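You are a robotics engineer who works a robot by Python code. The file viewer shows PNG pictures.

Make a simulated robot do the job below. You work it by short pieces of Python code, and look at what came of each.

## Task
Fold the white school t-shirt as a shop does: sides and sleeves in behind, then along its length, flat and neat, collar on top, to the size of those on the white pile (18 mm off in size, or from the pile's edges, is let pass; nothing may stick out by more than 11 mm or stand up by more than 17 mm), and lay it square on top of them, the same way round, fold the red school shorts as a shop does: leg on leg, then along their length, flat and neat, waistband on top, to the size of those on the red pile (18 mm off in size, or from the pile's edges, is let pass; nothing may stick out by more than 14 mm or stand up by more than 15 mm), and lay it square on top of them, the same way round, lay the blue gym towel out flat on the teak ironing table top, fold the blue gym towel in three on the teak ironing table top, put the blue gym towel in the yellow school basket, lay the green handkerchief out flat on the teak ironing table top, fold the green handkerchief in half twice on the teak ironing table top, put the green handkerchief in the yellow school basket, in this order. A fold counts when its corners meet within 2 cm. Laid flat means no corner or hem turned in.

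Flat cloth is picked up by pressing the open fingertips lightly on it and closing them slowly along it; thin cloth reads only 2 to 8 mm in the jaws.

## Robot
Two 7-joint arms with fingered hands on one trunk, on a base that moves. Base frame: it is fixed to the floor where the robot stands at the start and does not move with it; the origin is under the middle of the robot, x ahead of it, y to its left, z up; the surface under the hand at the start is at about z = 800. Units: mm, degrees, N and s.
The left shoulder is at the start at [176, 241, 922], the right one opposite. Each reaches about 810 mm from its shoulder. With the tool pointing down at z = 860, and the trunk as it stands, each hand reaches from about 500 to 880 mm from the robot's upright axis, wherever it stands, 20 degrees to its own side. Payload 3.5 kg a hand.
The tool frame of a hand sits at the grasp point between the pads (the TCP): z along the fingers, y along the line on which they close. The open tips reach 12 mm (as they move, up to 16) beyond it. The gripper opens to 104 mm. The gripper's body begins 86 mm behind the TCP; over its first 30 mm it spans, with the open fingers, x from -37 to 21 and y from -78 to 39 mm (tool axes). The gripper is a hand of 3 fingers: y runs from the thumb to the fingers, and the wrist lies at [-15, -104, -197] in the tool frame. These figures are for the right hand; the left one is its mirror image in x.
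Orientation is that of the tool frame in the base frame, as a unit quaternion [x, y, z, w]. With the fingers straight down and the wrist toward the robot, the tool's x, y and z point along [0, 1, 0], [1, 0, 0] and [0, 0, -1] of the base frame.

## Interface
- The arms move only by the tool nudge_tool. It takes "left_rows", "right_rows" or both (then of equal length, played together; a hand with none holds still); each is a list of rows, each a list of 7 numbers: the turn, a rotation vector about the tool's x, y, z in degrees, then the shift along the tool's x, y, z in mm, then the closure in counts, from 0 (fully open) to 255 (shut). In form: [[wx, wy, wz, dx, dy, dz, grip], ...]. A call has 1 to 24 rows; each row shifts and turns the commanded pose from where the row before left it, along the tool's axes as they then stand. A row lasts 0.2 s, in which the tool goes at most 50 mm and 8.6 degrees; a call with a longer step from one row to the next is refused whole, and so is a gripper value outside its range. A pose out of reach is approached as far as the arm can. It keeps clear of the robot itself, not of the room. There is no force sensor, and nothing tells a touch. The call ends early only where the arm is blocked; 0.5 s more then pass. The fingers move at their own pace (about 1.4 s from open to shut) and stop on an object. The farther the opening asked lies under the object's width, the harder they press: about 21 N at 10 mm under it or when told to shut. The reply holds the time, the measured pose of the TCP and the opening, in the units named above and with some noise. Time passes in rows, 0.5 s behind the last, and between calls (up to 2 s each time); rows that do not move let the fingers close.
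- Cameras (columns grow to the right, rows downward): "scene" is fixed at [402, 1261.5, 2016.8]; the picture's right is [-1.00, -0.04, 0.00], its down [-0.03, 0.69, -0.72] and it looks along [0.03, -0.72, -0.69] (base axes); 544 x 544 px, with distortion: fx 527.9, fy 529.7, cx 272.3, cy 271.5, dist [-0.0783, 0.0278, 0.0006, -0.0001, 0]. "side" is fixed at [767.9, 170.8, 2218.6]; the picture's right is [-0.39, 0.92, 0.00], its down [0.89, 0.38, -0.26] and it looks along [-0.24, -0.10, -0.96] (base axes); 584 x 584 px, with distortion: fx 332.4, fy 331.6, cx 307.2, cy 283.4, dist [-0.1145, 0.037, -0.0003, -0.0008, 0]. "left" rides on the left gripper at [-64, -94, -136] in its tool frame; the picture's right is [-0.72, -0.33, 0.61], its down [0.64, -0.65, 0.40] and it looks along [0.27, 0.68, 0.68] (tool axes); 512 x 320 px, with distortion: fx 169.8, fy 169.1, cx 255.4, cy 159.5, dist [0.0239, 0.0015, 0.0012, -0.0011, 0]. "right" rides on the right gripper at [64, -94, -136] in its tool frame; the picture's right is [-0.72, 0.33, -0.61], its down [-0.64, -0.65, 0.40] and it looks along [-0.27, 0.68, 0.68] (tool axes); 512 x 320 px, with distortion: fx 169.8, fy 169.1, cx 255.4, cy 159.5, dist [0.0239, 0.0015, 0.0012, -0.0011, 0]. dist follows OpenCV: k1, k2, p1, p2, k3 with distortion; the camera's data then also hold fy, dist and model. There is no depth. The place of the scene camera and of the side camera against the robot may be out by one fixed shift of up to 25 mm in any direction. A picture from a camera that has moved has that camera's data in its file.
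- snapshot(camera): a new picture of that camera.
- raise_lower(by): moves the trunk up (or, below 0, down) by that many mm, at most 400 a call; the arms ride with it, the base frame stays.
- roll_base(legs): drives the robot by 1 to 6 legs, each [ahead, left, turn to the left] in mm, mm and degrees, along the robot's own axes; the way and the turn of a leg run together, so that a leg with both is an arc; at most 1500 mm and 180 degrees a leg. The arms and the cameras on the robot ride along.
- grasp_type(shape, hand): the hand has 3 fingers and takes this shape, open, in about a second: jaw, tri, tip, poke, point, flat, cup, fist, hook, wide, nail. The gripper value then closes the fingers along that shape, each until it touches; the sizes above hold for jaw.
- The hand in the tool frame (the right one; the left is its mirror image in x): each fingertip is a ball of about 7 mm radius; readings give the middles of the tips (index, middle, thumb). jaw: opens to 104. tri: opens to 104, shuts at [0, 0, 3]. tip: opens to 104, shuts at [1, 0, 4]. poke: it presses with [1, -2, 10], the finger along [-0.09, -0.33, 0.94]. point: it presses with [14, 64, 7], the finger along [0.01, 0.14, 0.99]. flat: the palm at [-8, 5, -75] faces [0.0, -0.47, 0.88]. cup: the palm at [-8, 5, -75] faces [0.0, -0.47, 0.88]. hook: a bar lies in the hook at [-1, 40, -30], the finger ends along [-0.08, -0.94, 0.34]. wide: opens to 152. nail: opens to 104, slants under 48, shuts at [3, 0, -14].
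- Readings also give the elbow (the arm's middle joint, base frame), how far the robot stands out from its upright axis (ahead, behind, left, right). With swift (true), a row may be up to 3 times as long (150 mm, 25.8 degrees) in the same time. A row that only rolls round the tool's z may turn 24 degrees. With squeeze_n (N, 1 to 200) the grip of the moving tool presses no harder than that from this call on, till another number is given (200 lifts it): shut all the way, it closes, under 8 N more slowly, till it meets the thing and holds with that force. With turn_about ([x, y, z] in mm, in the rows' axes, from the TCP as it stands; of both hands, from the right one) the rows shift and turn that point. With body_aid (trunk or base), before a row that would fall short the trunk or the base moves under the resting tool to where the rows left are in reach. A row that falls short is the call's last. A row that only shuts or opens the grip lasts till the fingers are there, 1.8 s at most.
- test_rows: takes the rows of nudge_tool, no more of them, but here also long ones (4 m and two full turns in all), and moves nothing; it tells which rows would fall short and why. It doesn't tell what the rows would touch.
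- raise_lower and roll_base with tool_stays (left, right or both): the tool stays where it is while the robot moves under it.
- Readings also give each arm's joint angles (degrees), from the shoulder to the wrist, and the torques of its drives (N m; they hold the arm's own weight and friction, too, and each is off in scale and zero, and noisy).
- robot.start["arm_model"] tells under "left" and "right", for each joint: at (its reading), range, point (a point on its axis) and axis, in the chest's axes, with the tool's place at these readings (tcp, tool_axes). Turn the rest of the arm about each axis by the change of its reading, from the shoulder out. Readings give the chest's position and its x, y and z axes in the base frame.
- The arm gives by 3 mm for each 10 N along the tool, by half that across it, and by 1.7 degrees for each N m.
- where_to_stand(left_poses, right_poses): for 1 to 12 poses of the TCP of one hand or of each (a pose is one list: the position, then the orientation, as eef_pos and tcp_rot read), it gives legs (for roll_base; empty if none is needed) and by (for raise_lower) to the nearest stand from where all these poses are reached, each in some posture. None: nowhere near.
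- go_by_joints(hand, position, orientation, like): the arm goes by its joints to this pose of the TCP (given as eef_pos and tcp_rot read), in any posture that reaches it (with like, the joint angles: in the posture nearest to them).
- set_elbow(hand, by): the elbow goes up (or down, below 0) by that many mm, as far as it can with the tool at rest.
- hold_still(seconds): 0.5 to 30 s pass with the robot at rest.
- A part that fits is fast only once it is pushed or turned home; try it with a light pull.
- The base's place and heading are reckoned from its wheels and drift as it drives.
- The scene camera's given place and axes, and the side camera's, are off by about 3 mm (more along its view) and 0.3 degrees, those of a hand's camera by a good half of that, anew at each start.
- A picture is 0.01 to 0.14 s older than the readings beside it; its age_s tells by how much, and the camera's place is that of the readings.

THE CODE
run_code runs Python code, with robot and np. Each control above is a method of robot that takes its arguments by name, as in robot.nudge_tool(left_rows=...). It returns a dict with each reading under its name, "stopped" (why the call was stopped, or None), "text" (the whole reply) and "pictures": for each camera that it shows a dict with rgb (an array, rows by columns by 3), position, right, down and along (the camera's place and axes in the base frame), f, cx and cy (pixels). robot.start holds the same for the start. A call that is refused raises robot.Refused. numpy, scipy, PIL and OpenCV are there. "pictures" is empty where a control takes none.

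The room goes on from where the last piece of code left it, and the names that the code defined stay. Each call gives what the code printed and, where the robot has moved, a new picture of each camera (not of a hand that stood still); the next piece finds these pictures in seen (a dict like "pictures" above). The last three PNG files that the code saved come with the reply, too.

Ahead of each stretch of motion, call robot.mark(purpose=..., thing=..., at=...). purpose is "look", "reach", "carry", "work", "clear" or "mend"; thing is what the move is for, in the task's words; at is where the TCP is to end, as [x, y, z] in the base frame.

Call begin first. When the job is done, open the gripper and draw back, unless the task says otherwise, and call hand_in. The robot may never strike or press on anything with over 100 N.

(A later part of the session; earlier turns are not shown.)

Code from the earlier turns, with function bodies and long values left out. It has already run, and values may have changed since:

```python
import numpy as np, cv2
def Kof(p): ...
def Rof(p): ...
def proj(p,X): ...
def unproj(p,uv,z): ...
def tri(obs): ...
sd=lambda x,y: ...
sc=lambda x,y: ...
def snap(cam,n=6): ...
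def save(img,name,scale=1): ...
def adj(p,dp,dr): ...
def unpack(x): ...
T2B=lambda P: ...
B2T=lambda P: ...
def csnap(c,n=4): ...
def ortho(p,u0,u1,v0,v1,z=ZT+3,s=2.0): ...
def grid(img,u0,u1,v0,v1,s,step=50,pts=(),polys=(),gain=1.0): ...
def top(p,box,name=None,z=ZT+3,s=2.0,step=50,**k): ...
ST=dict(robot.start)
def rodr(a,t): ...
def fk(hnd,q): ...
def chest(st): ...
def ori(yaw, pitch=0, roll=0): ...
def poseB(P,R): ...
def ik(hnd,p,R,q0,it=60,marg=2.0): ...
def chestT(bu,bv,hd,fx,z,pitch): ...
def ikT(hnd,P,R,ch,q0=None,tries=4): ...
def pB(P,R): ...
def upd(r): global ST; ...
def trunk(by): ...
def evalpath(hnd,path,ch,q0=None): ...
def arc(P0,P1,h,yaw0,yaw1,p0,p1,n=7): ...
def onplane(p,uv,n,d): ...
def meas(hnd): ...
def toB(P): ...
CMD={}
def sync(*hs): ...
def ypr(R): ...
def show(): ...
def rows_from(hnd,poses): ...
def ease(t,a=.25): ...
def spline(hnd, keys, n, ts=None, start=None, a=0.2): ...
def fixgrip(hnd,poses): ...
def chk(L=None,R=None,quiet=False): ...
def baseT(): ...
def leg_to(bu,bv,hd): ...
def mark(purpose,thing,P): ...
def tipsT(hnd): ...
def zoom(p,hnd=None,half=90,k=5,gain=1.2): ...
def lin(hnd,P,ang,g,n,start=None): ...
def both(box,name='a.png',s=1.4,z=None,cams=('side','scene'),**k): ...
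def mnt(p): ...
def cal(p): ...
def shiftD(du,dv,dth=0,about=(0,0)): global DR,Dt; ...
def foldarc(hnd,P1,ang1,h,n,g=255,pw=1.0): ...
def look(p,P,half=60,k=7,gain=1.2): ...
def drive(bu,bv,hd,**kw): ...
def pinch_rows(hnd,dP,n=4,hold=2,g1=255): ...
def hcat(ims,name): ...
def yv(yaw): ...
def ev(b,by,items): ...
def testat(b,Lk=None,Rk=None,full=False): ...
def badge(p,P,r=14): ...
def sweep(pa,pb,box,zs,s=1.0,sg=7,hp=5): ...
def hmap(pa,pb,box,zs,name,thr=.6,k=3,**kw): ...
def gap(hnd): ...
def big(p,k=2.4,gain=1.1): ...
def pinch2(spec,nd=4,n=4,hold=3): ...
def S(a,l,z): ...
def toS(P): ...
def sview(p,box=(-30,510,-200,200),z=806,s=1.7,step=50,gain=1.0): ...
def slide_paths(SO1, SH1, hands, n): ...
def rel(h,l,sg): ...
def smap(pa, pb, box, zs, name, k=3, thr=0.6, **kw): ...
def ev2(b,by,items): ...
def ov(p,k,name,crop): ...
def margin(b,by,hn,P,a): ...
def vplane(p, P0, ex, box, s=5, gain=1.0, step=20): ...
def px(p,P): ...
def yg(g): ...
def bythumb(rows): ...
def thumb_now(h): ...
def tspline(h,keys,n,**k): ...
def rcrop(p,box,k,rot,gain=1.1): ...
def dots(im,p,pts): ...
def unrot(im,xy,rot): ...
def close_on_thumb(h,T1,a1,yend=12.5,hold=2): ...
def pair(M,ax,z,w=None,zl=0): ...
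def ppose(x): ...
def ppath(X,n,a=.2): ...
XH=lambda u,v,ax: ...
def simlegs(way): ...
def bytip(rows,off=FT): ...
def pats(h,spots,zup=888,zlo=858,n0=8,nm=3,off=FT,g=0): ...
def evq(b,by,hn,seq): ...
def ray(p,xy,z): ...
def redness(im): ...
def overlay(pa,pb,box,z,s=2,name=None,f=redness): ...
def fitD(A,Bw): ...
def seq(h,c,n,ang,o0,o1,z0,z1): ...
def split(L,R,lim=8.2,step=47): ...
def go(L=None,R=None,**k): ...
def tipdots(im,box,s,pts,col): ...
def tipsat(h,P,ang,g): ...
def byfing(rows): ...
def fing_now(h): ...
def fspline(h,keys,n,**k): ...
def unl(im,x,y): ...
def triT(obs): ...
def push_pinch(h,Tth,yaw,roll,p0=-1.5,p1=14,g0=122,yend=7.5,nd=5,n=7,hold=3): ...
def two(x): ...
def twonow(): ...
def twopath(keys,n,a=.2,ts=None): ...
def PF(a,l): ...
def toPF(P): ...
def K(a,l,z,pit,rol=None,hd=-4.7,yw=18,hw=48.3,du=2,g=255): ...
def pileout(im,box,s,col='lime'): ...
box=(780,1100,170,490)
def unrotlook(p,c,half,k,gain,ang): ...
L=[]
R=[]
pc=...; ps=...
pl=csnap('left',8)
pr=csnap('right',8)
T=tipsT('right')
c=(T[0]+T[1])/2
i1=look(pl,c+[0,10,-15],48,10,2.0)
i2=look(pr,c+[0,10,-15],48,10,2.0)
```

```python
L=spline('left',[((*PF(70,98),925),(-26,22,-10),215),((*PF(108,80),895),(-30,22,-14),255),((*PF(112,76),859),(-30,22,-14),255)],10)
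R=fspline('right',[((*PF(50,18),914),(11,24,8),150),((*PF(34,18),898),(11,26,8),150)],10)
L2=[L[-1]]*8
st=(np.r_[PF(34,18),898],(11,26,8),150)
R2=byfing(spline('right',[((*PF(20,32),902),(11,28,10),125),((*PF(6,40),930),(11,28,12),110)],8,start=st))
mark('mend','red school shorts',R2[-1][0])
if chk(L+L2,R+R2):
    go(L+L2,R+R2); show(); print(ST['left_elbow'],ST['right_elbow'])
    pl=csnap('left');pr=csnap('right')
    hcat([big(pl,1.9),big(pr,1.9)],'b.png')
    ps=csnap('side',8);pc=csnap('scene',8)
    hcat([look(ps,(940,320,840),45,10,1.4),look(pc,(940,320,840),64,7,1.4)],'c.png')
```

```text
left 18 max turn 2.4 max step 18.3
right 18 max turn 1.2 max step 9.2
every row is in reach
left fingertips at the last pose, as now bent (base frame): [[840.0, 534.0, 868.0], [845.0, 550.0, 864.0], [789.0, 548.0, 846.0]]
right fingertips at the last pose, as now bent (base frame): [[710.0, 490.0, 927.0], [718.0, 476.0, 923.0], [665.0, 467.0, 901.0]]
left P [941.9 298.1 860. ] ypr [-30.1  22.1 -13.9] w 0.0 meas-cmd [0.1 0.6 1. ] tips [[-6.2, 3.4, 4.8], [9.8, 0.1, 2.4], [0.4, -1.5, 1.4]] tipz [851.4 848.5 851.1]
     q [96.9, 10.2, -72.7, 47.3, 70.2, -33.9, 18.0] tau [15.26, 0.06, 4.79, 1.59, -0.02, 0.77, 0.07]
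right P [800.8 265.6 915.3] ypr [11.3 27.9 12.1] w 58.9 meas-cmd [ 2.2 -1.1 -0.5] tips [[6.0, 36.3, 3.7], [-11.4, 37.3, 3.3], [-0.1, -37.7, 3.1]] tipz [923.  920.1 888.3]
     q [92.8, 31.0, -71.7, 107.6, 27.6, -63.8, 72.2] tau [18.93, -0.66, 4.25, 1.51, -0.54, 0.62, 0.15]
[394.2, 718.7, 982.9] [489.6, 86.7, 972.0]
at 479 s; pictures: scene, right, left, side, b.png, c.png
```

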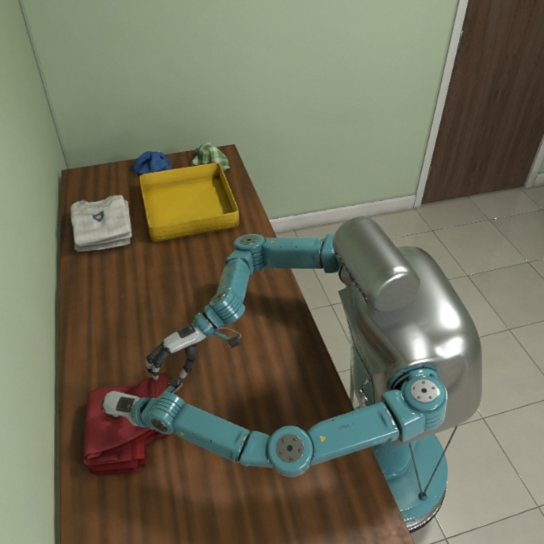

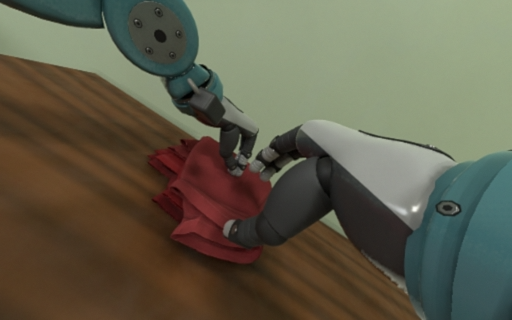

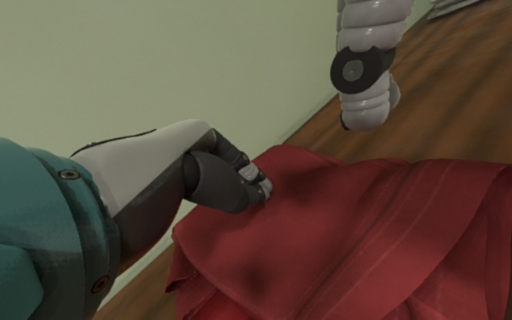

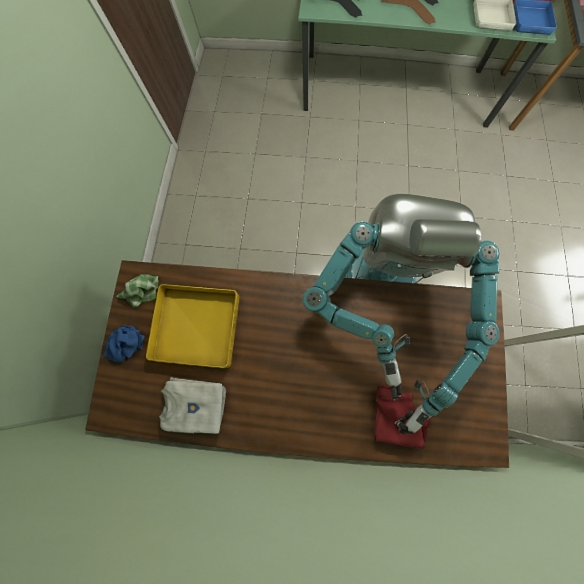

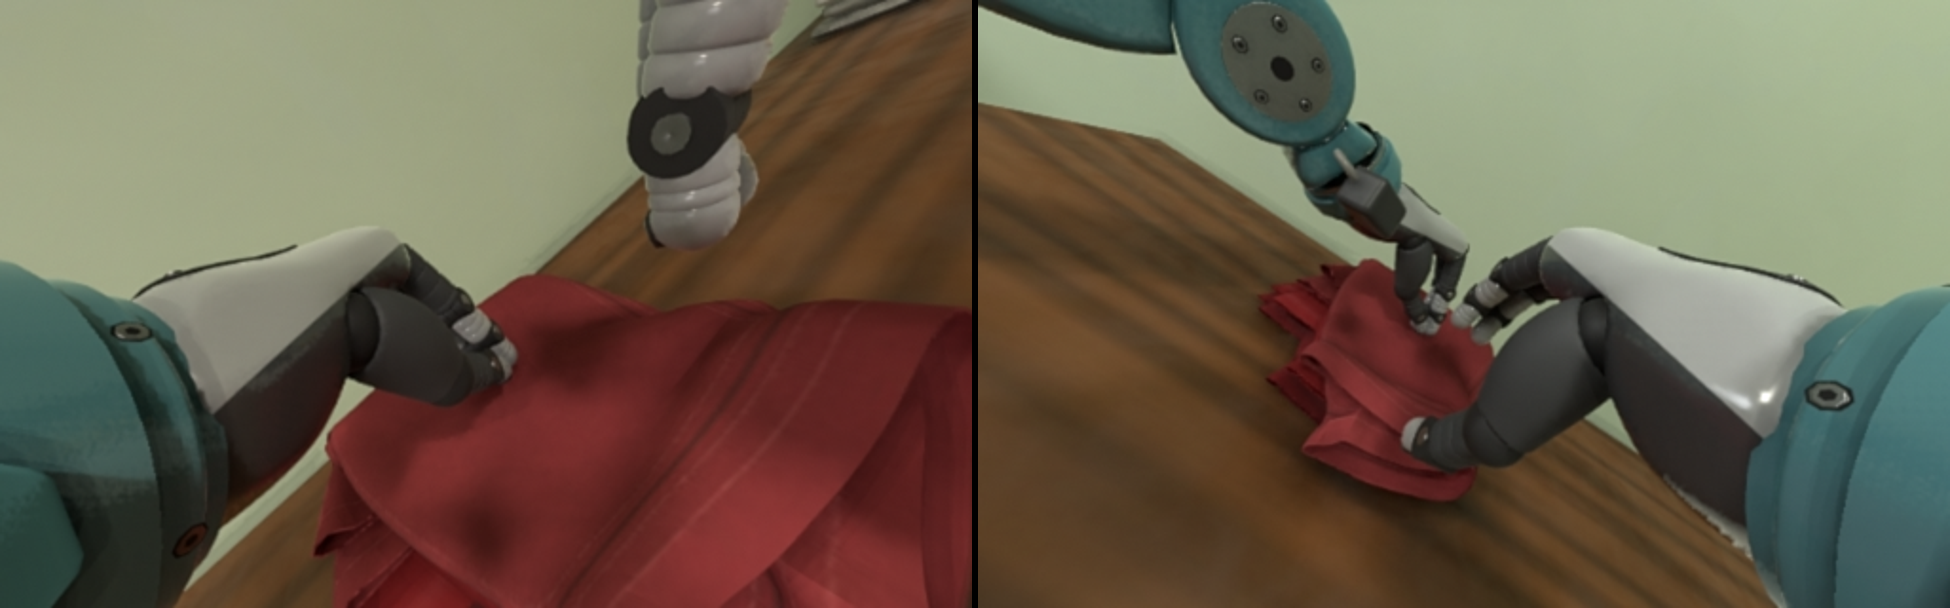

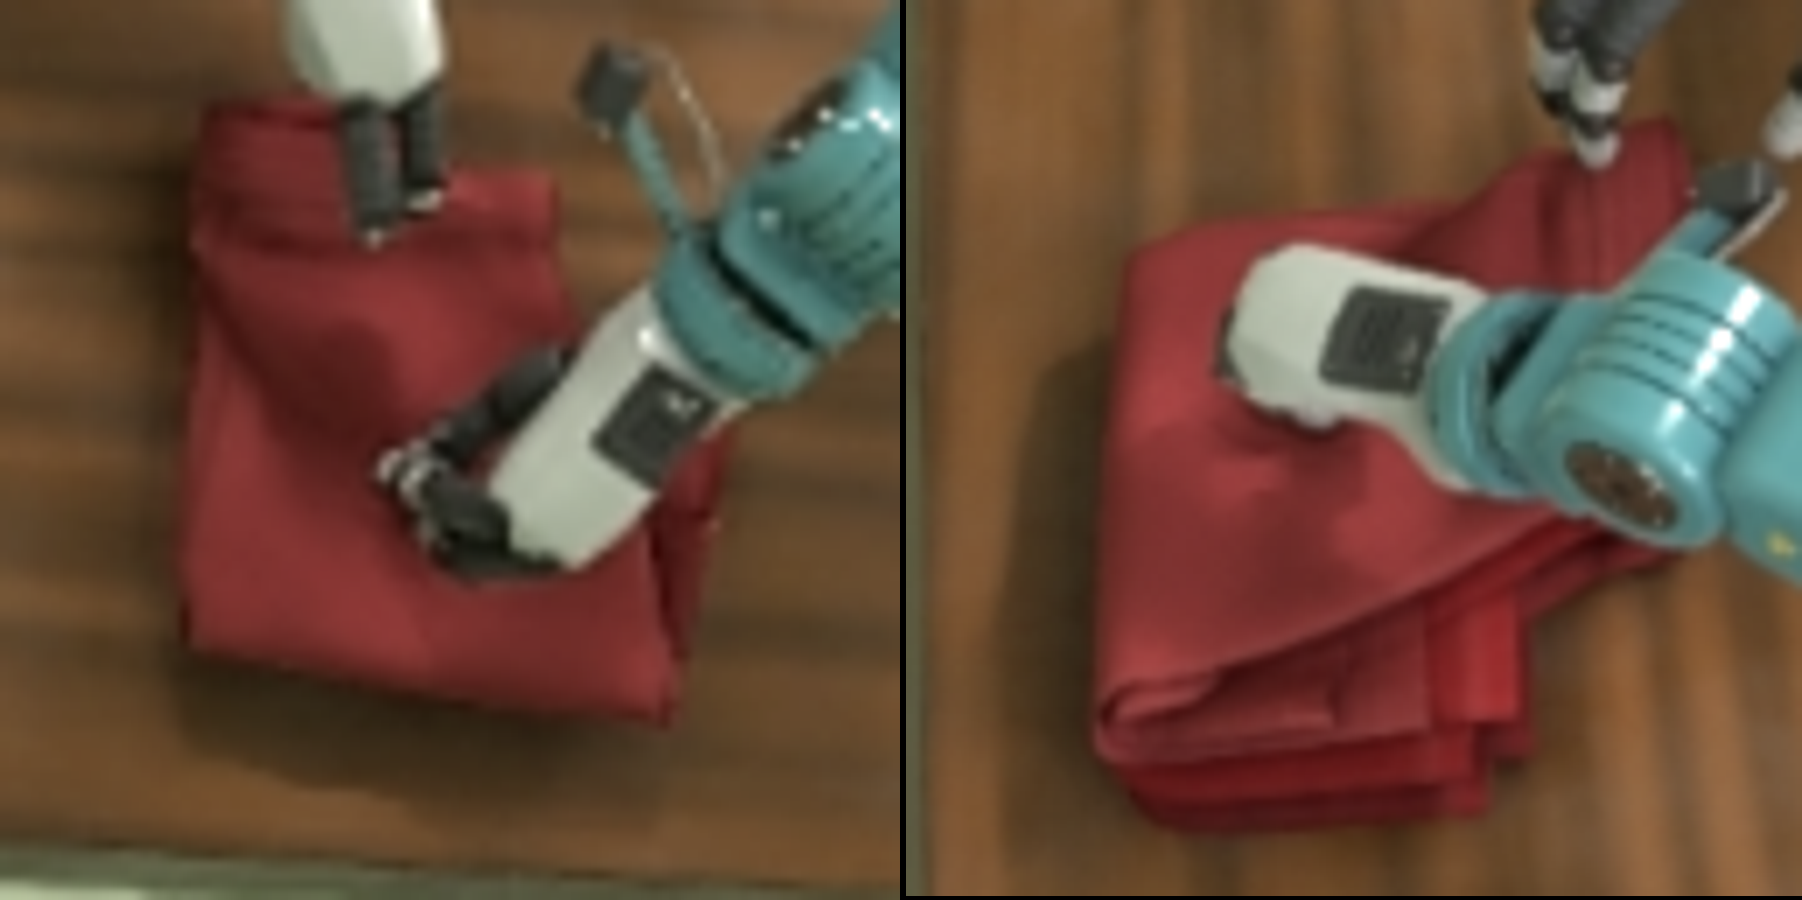

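```python
box=(760,1070,180,470)
hcat([pileout(top(p,box,z=842,s=3.2,step=20,gain=1.4),box,3.2) for p in(ps,pc)],'a.png')
b2=(760,940,200,400)
hcat([pileout(top(p,b2,z=838,s=4.7,step=20,gain=1.6),b2,4.7) for p in(pl,pr)],'b.png')
im=look(pr,(830,300,835),80,8,1.7); im.save('c.png'); print(im.info['map'])
```

```text
(121, 130, 8)
at 479 s; pictures: a.png, b.png, c.png
```

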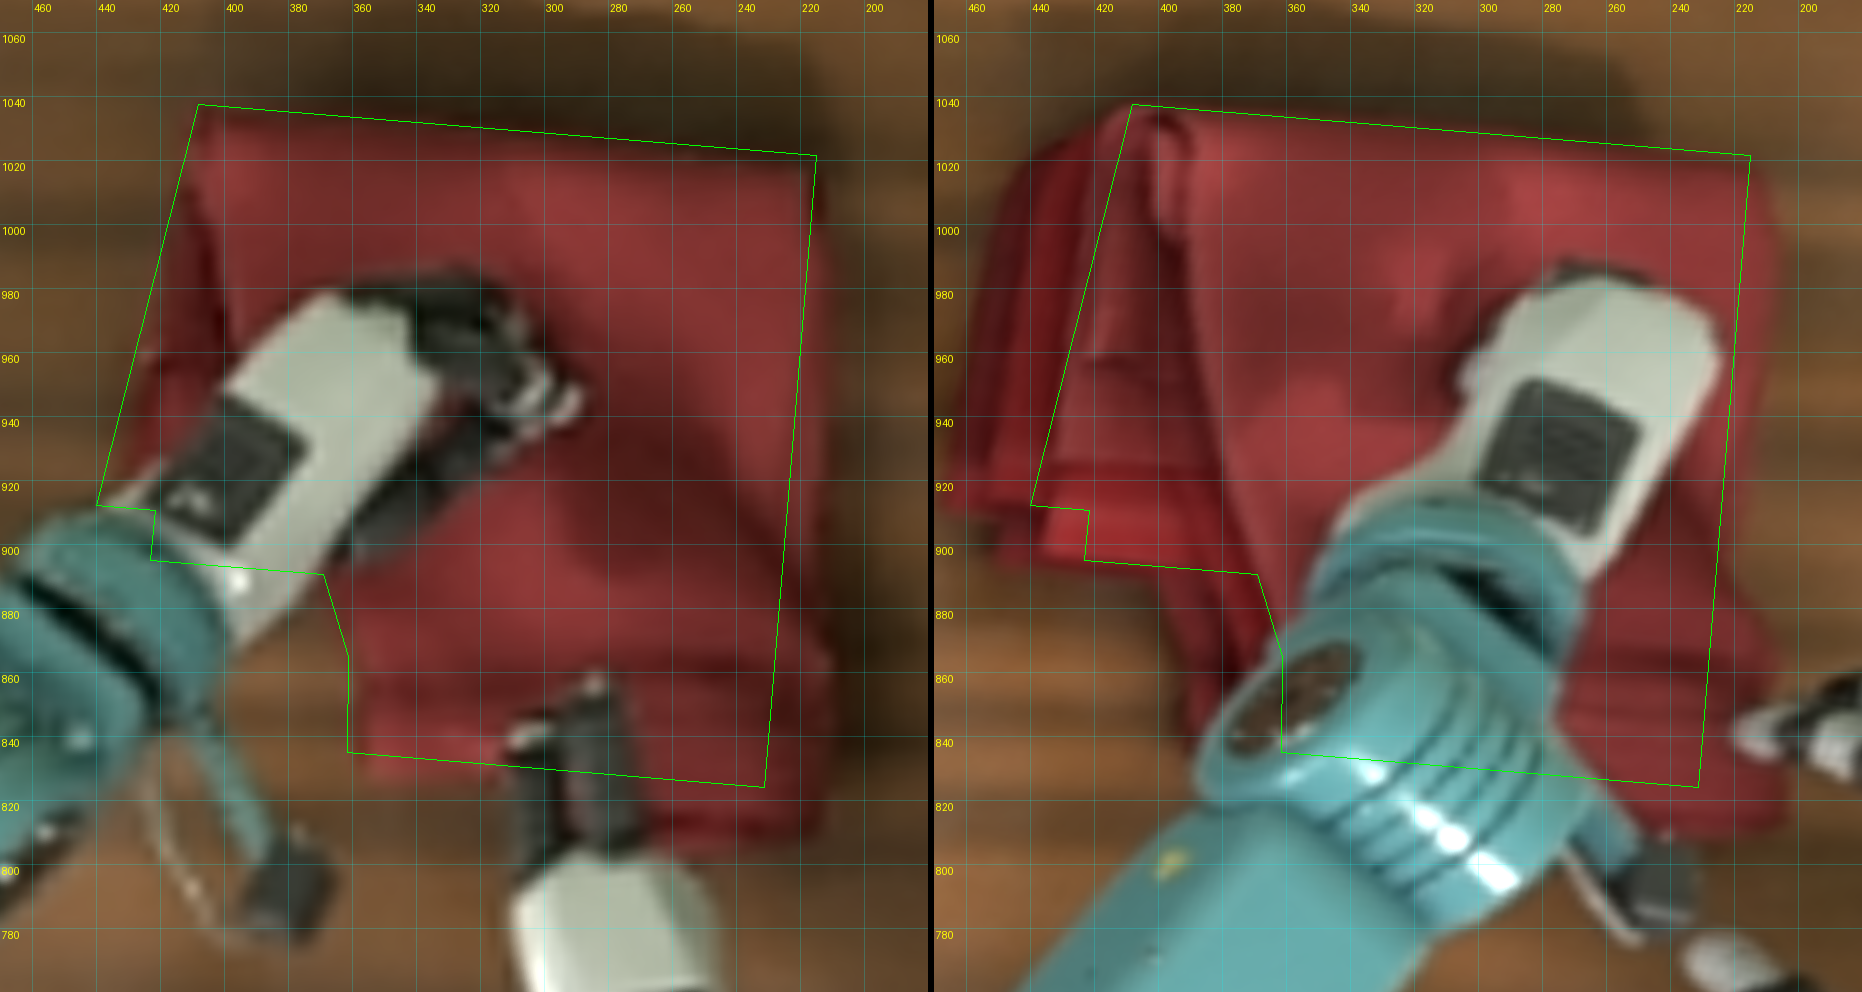

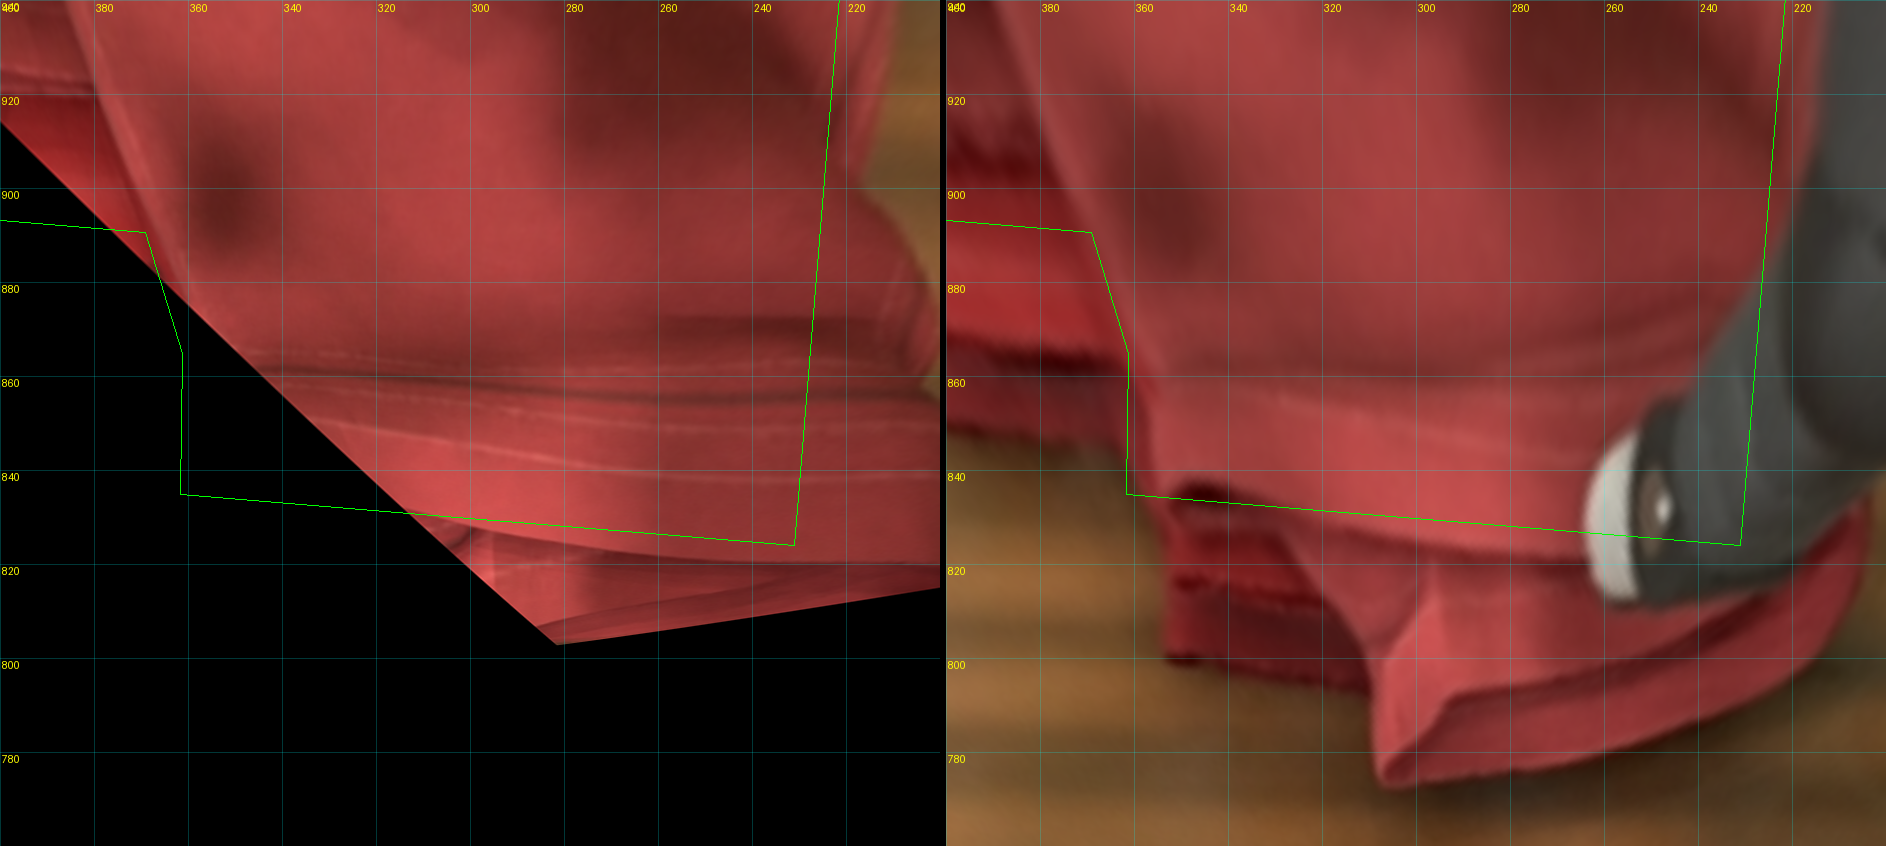

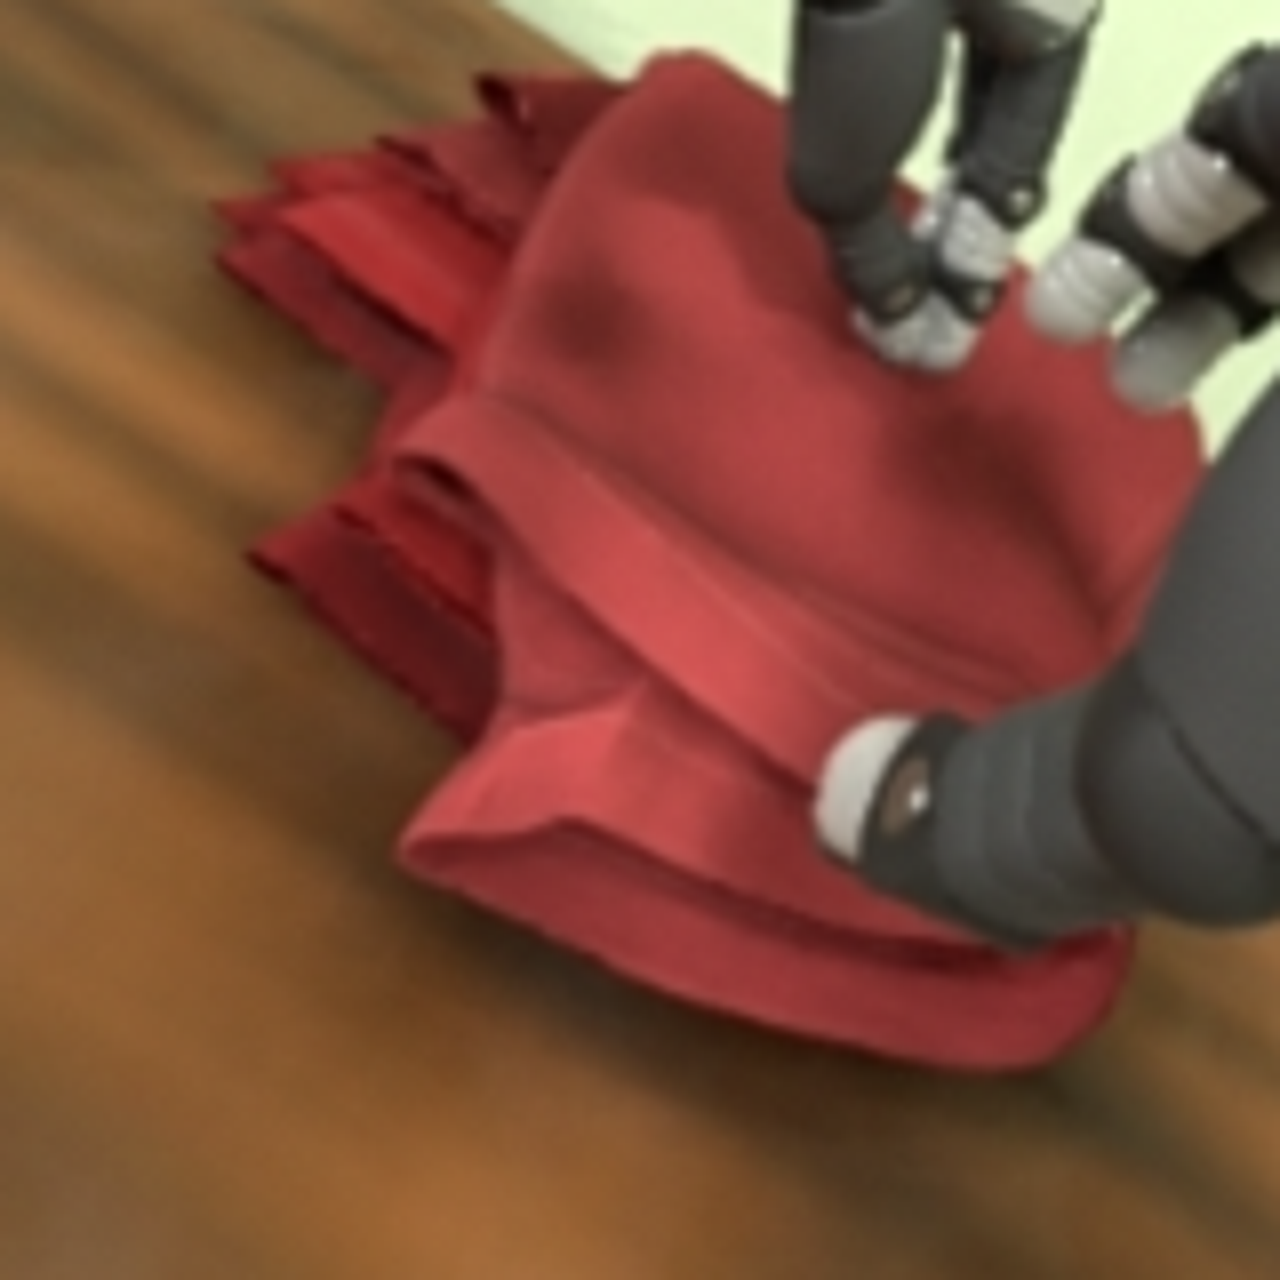

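```python
L=spline('left',[((*PF(104,82),895),(-30,22,-13),255),((*PF(10,112),915),(-26,32,-7),190),((*PF(-70,112),890),(-22,40,-3),140),((*PF(-88,108),868),(-22,40,-3),135)],14)
R=spline('right',[((*PF(-60,15),900),(11,34,7),135),((*PF(-82,0),868),(11,40,3),135)],10); R+=[R[-1]]*4
mark('mend','red school shorts',L[-1][0])
if chk(L,R):
    go(L,R); show(); print(ST['left_elbow'],ST['right_elbow'])
    pl=csnap('left',8);pr=csnap('right',8)
    hcat([vplane(p,PF(-15,60),-94.7,(-110,100,780,900),s=4.4,gain=1.7) for p in(pl,pr)],'b.png')
    ps=csnap('side',8);pc=csnap('scene',8)
    hcat([pileout(top(p,box,z=840,s=3.2,step=20,gain=1.4),box,3.2) for p in(ps,pc)],'a.png')
    hcat([big(pl,1.9),big(pr,1.9)],'c.png')
```

```text
left 14 max turn 3.6 max step 26.4
right 14 max turn 2.0 max step 10.6
every row is in reach
left fingertips at the last pose, as now bent (base frame): [[616.0, 531.0, 867.0], [615.0, 547.0, 865.0], [612.0, 538.0, 865.0]]
right fingertips at the last pose, as now bent (base frame): [[666.0, 450.0, 889.0], [674.0, 435.0, 889.0], [616.0, 421.0, 842.0]]
left P [744.1 346.9 868.5] ypr [-22.1  39.9  -2.9] w 48.1 meas-cmd [-1.   1.1  0.5] tips [[-5.7, 31.5, 4.4], [11.2, 31.8, 3.7], [0.3, -33.3, 3.4]] tipz [878.6 878.5 837.5]
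     q [78.1, 36.8, -75.1, 125.8, -2.8, -69.1, 76.4] tau [9.74, 0.82, 6.0, 1.81, -0.81, 0.16, 0.08]
right P [743.  236.9 869.1] ypr [11.2 40.   3.4] w 49.6 meas-cmd [ 0.7 -0.9  1.1] tips [[5.6, 30.7, 4.3], [-9.2, 32.3, 3.9], [0.1, -32.0, 3.3]] tipz [878.8 879.3 839. ]
     q [81.2, 39.5, -78.1, 125.5, -2.3, -68.8, 80.3] tau [15.24, -0.28, 3.76, 2.42, -0.66, 0.26, 0.21]
[300.7, 833.7, 910.4] [458.4, 43.1, 925.3]
at 482 s; pictures: scene, right, left, side, b.png, a.png, c.png
```

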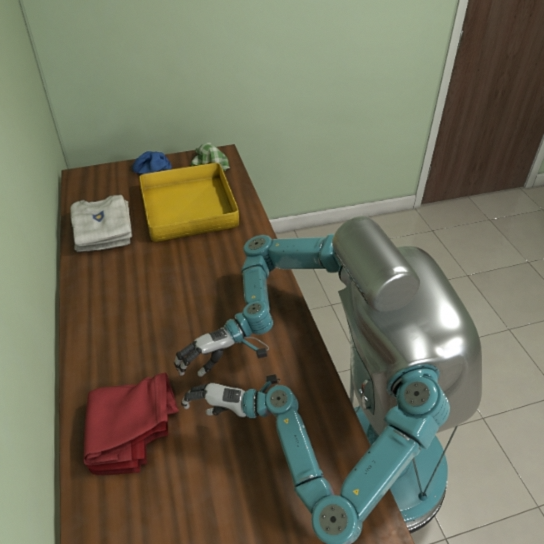

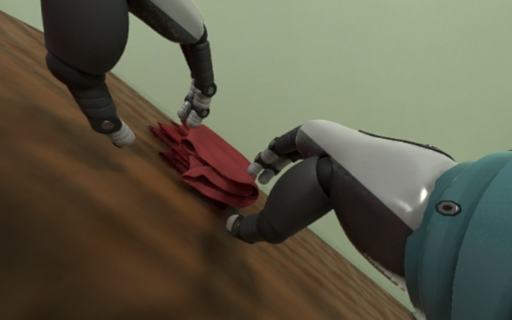

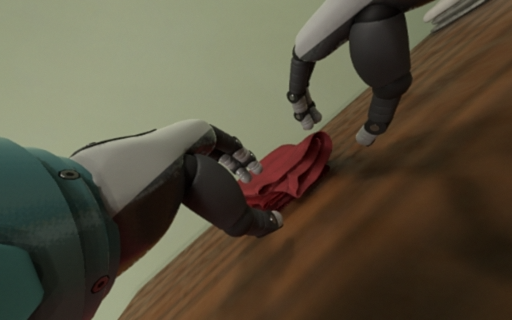

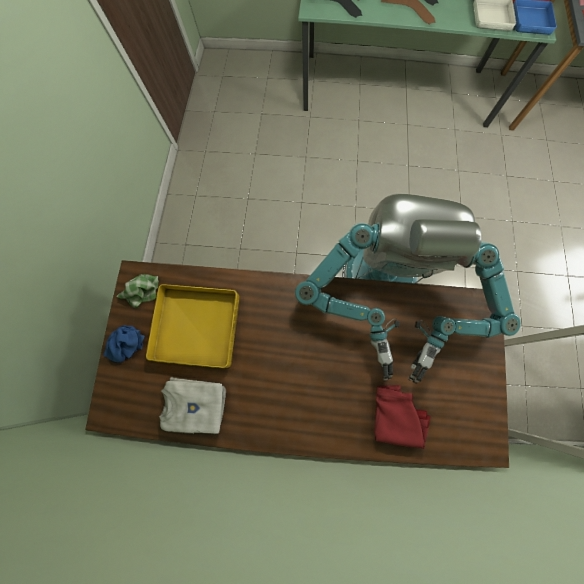

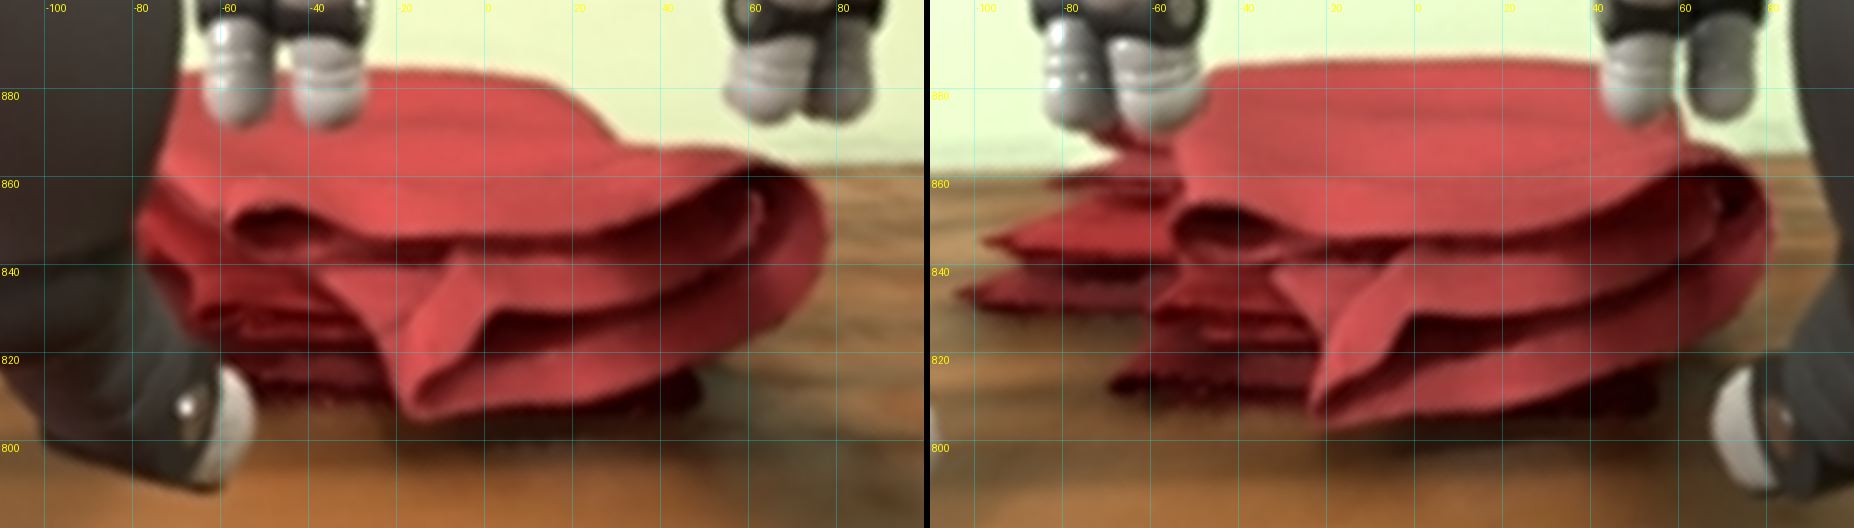

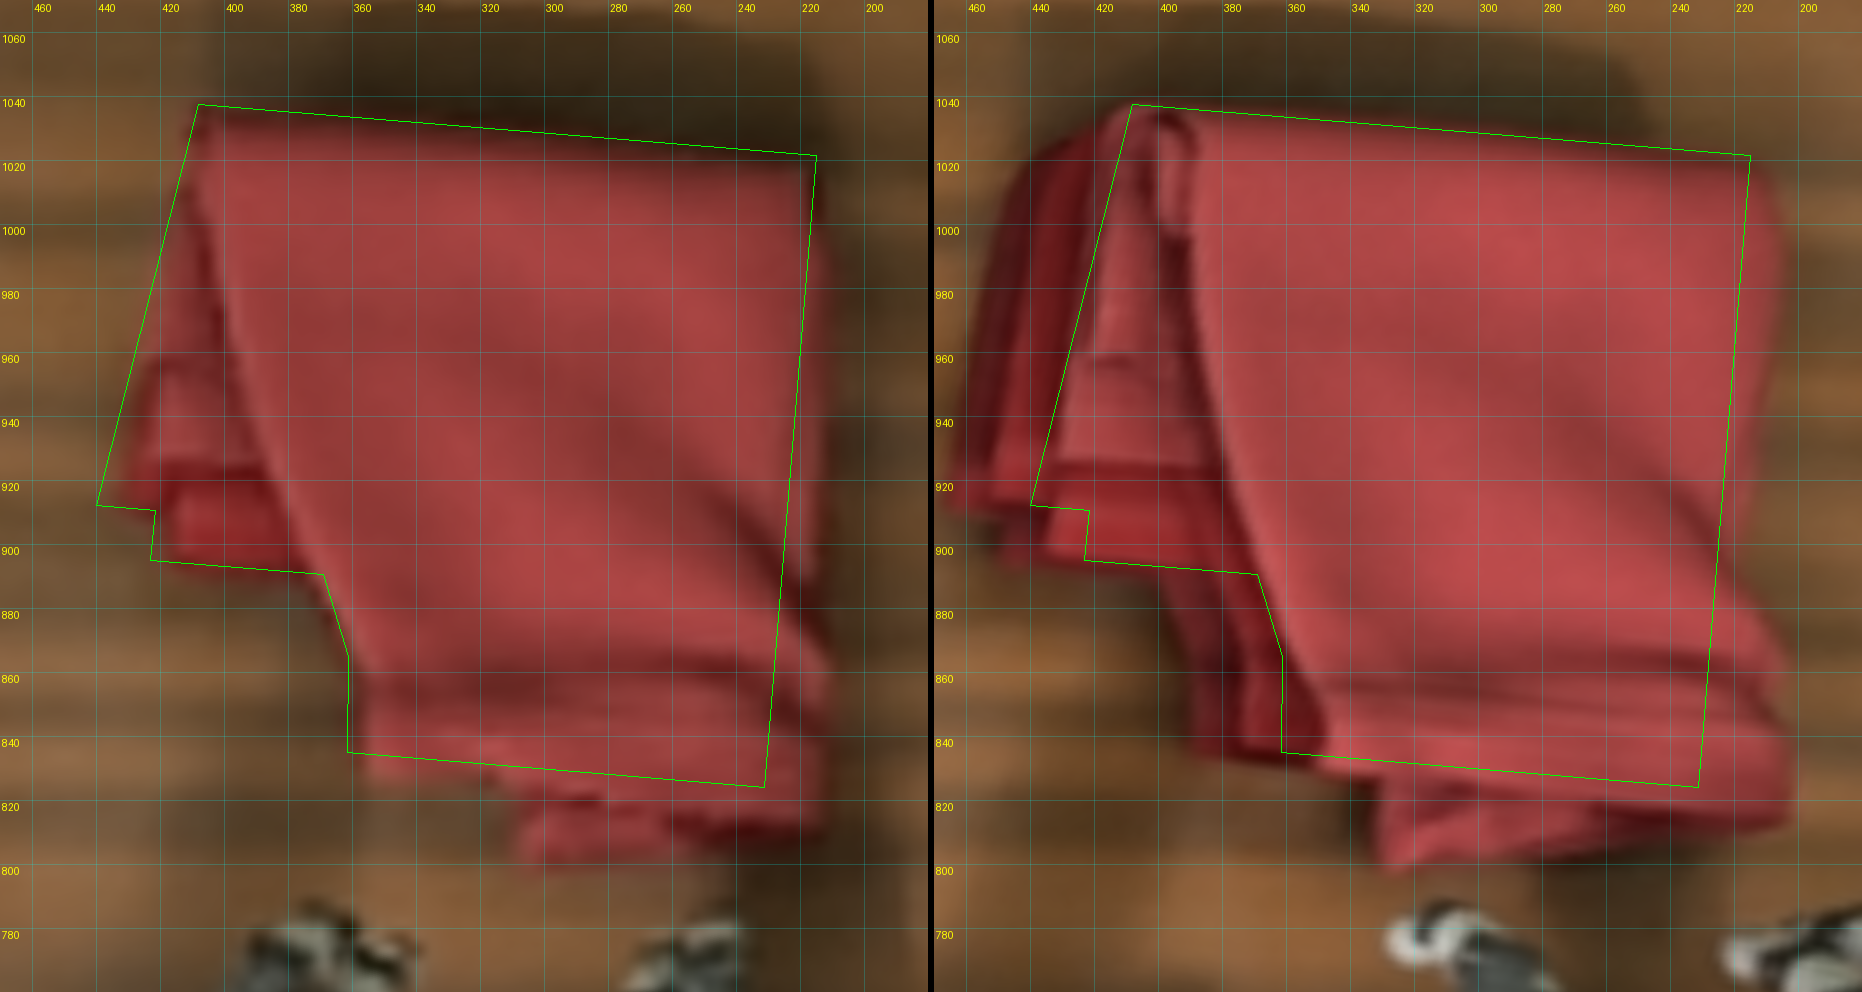

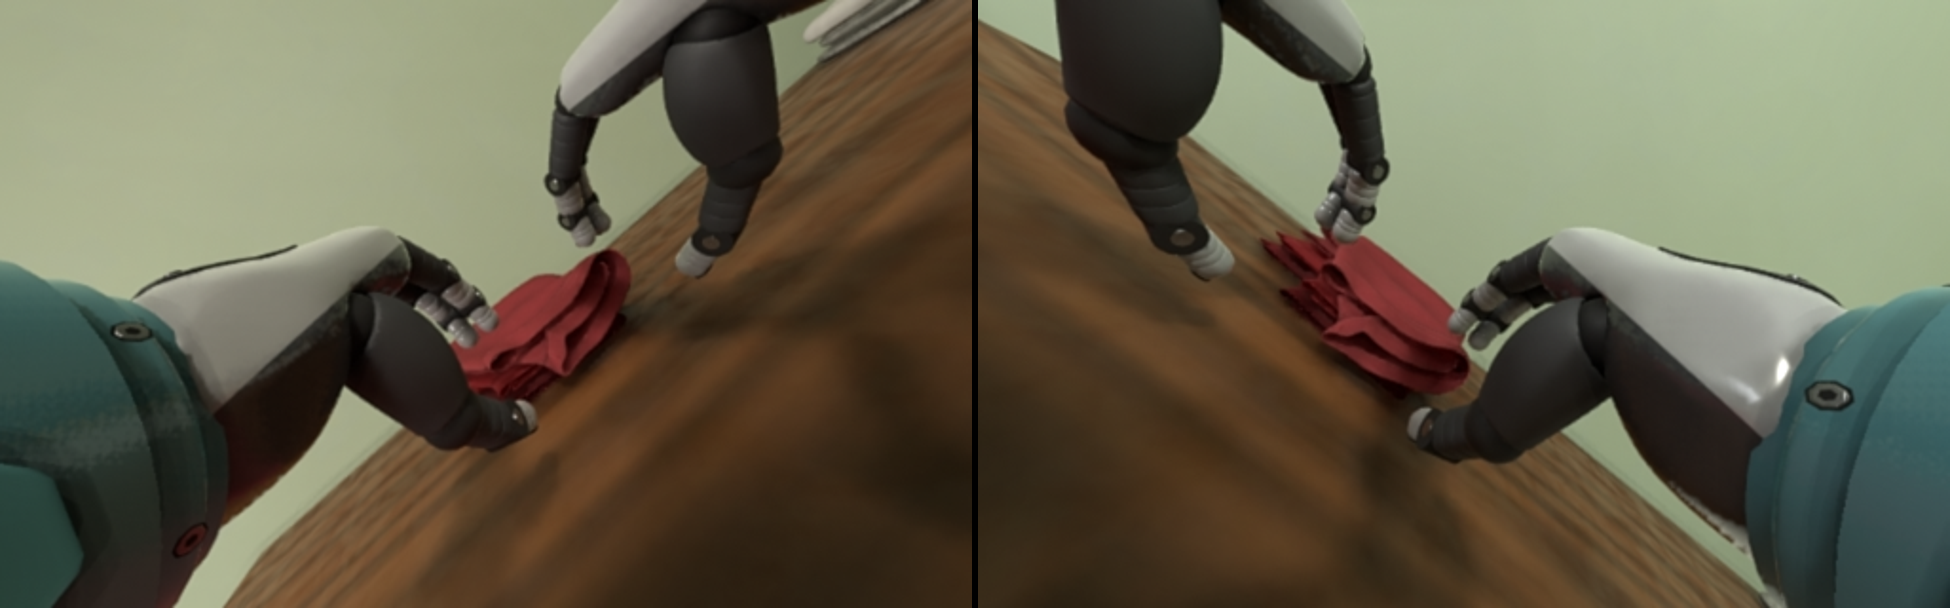

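```python
def Q(a,l,z): return np.r_[PF(a,l),z]
print(toPF(thumb_now('left')),thumb_now('left'))
L=tspline('left',[(Q(-62,124,826),(-42,38,0),128),(Q(-30,110,812),(-58,38,0),120),(Q(-15,84,811.5),(-58,39,0),115),(Q(-20,79,824),(-50,42,0),112),(Q(-27,76,836),(-40,44,0),110)],16)
mark('mend','red school shorts',L[-1][0])
print([np.round(np.r_[toPF(t),t[2]]) for t in tipsat('left',L[9][0],ypr(L[9][1]),L[9][2])])
if chk(L,None):
    go(L,None); show(); print(ST['left_elbow'],[np.round(np.r_[toPF(t),t[2]]) for t in tipsT('left')])
    pl=csnap('left',8);pr=csnap('right',8)
    hcat([look(pl,Q(-20,70,840),64,7,1.7),vplane(pr,PF(-25,60),-94.7,(-110,100,780,900),s=4.4,gain=1.7)],'b.png')
    ps=csnap('side',8);pc=csnap('scene',8)
    hcat([pileout(top(p,box,z=840,s=3.2,step=20,gain=1.4),box,3.2) for p in(ps,pc)],'a.png')
```

```text
[-110.04278832  113.60620068] [723.63596566 353.24092893 845.0570176 ]
[array([ 11.,  43., 856.]), array([ 24.,  53., 856.]), array([-19.,  93., 811.])]
left 16 max turn 6.0 max step 24.2
every row is in reach
left fingertips at the last pose, as now bent (base frame): [[722.0, 492.0, 883.0], [729.0, 508.0, 884.0], [681.0, 517.0, 840.0]]
left P [822.7 294.3 864.8] ypr [-39.9  44.    0.1] w 57.5 meas-cmd [0.4 1.3 0.6] tips [[-5.9, 35.5, 3.6], [10.6, 36.6, 3.7], [0.4, -36.7, 2.3]] tipz [879.9 880.6 830.6]
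     q [77.9, 30.3, -69.4, 99.4, 7.4, -32.2, 58.3] tau [11.37, 0.02, 6.84, 2.56, -0.51, 0.48, 0.12]
right P [743.1 236.4 868.6] ypr [11.2 39.9  3.4] w 49.6 meas-cmd [ 0.9 -1.3  0.6] tips [[5.6, 30.7, 4.3], [-9.2, 32.3, 3.9], [0.1, -32.0, 3.3]] tipz [878.3 878.7 838.6]
     q [81.1, 39.5, -78.1, 125.4, -2.4, -68.6, 80.4] tau [15.8, -0.16, 3.88, 2.74, -0.64, 0.22, 0.17]
[320.3, 810.1, 905.7] [array([ 13.,  42., 887.]), array([ 23.,  55., 888.]), array([-26.,  78., 838.])]
at 486 s; pictures: scene, left, side, b.png, a.png
```

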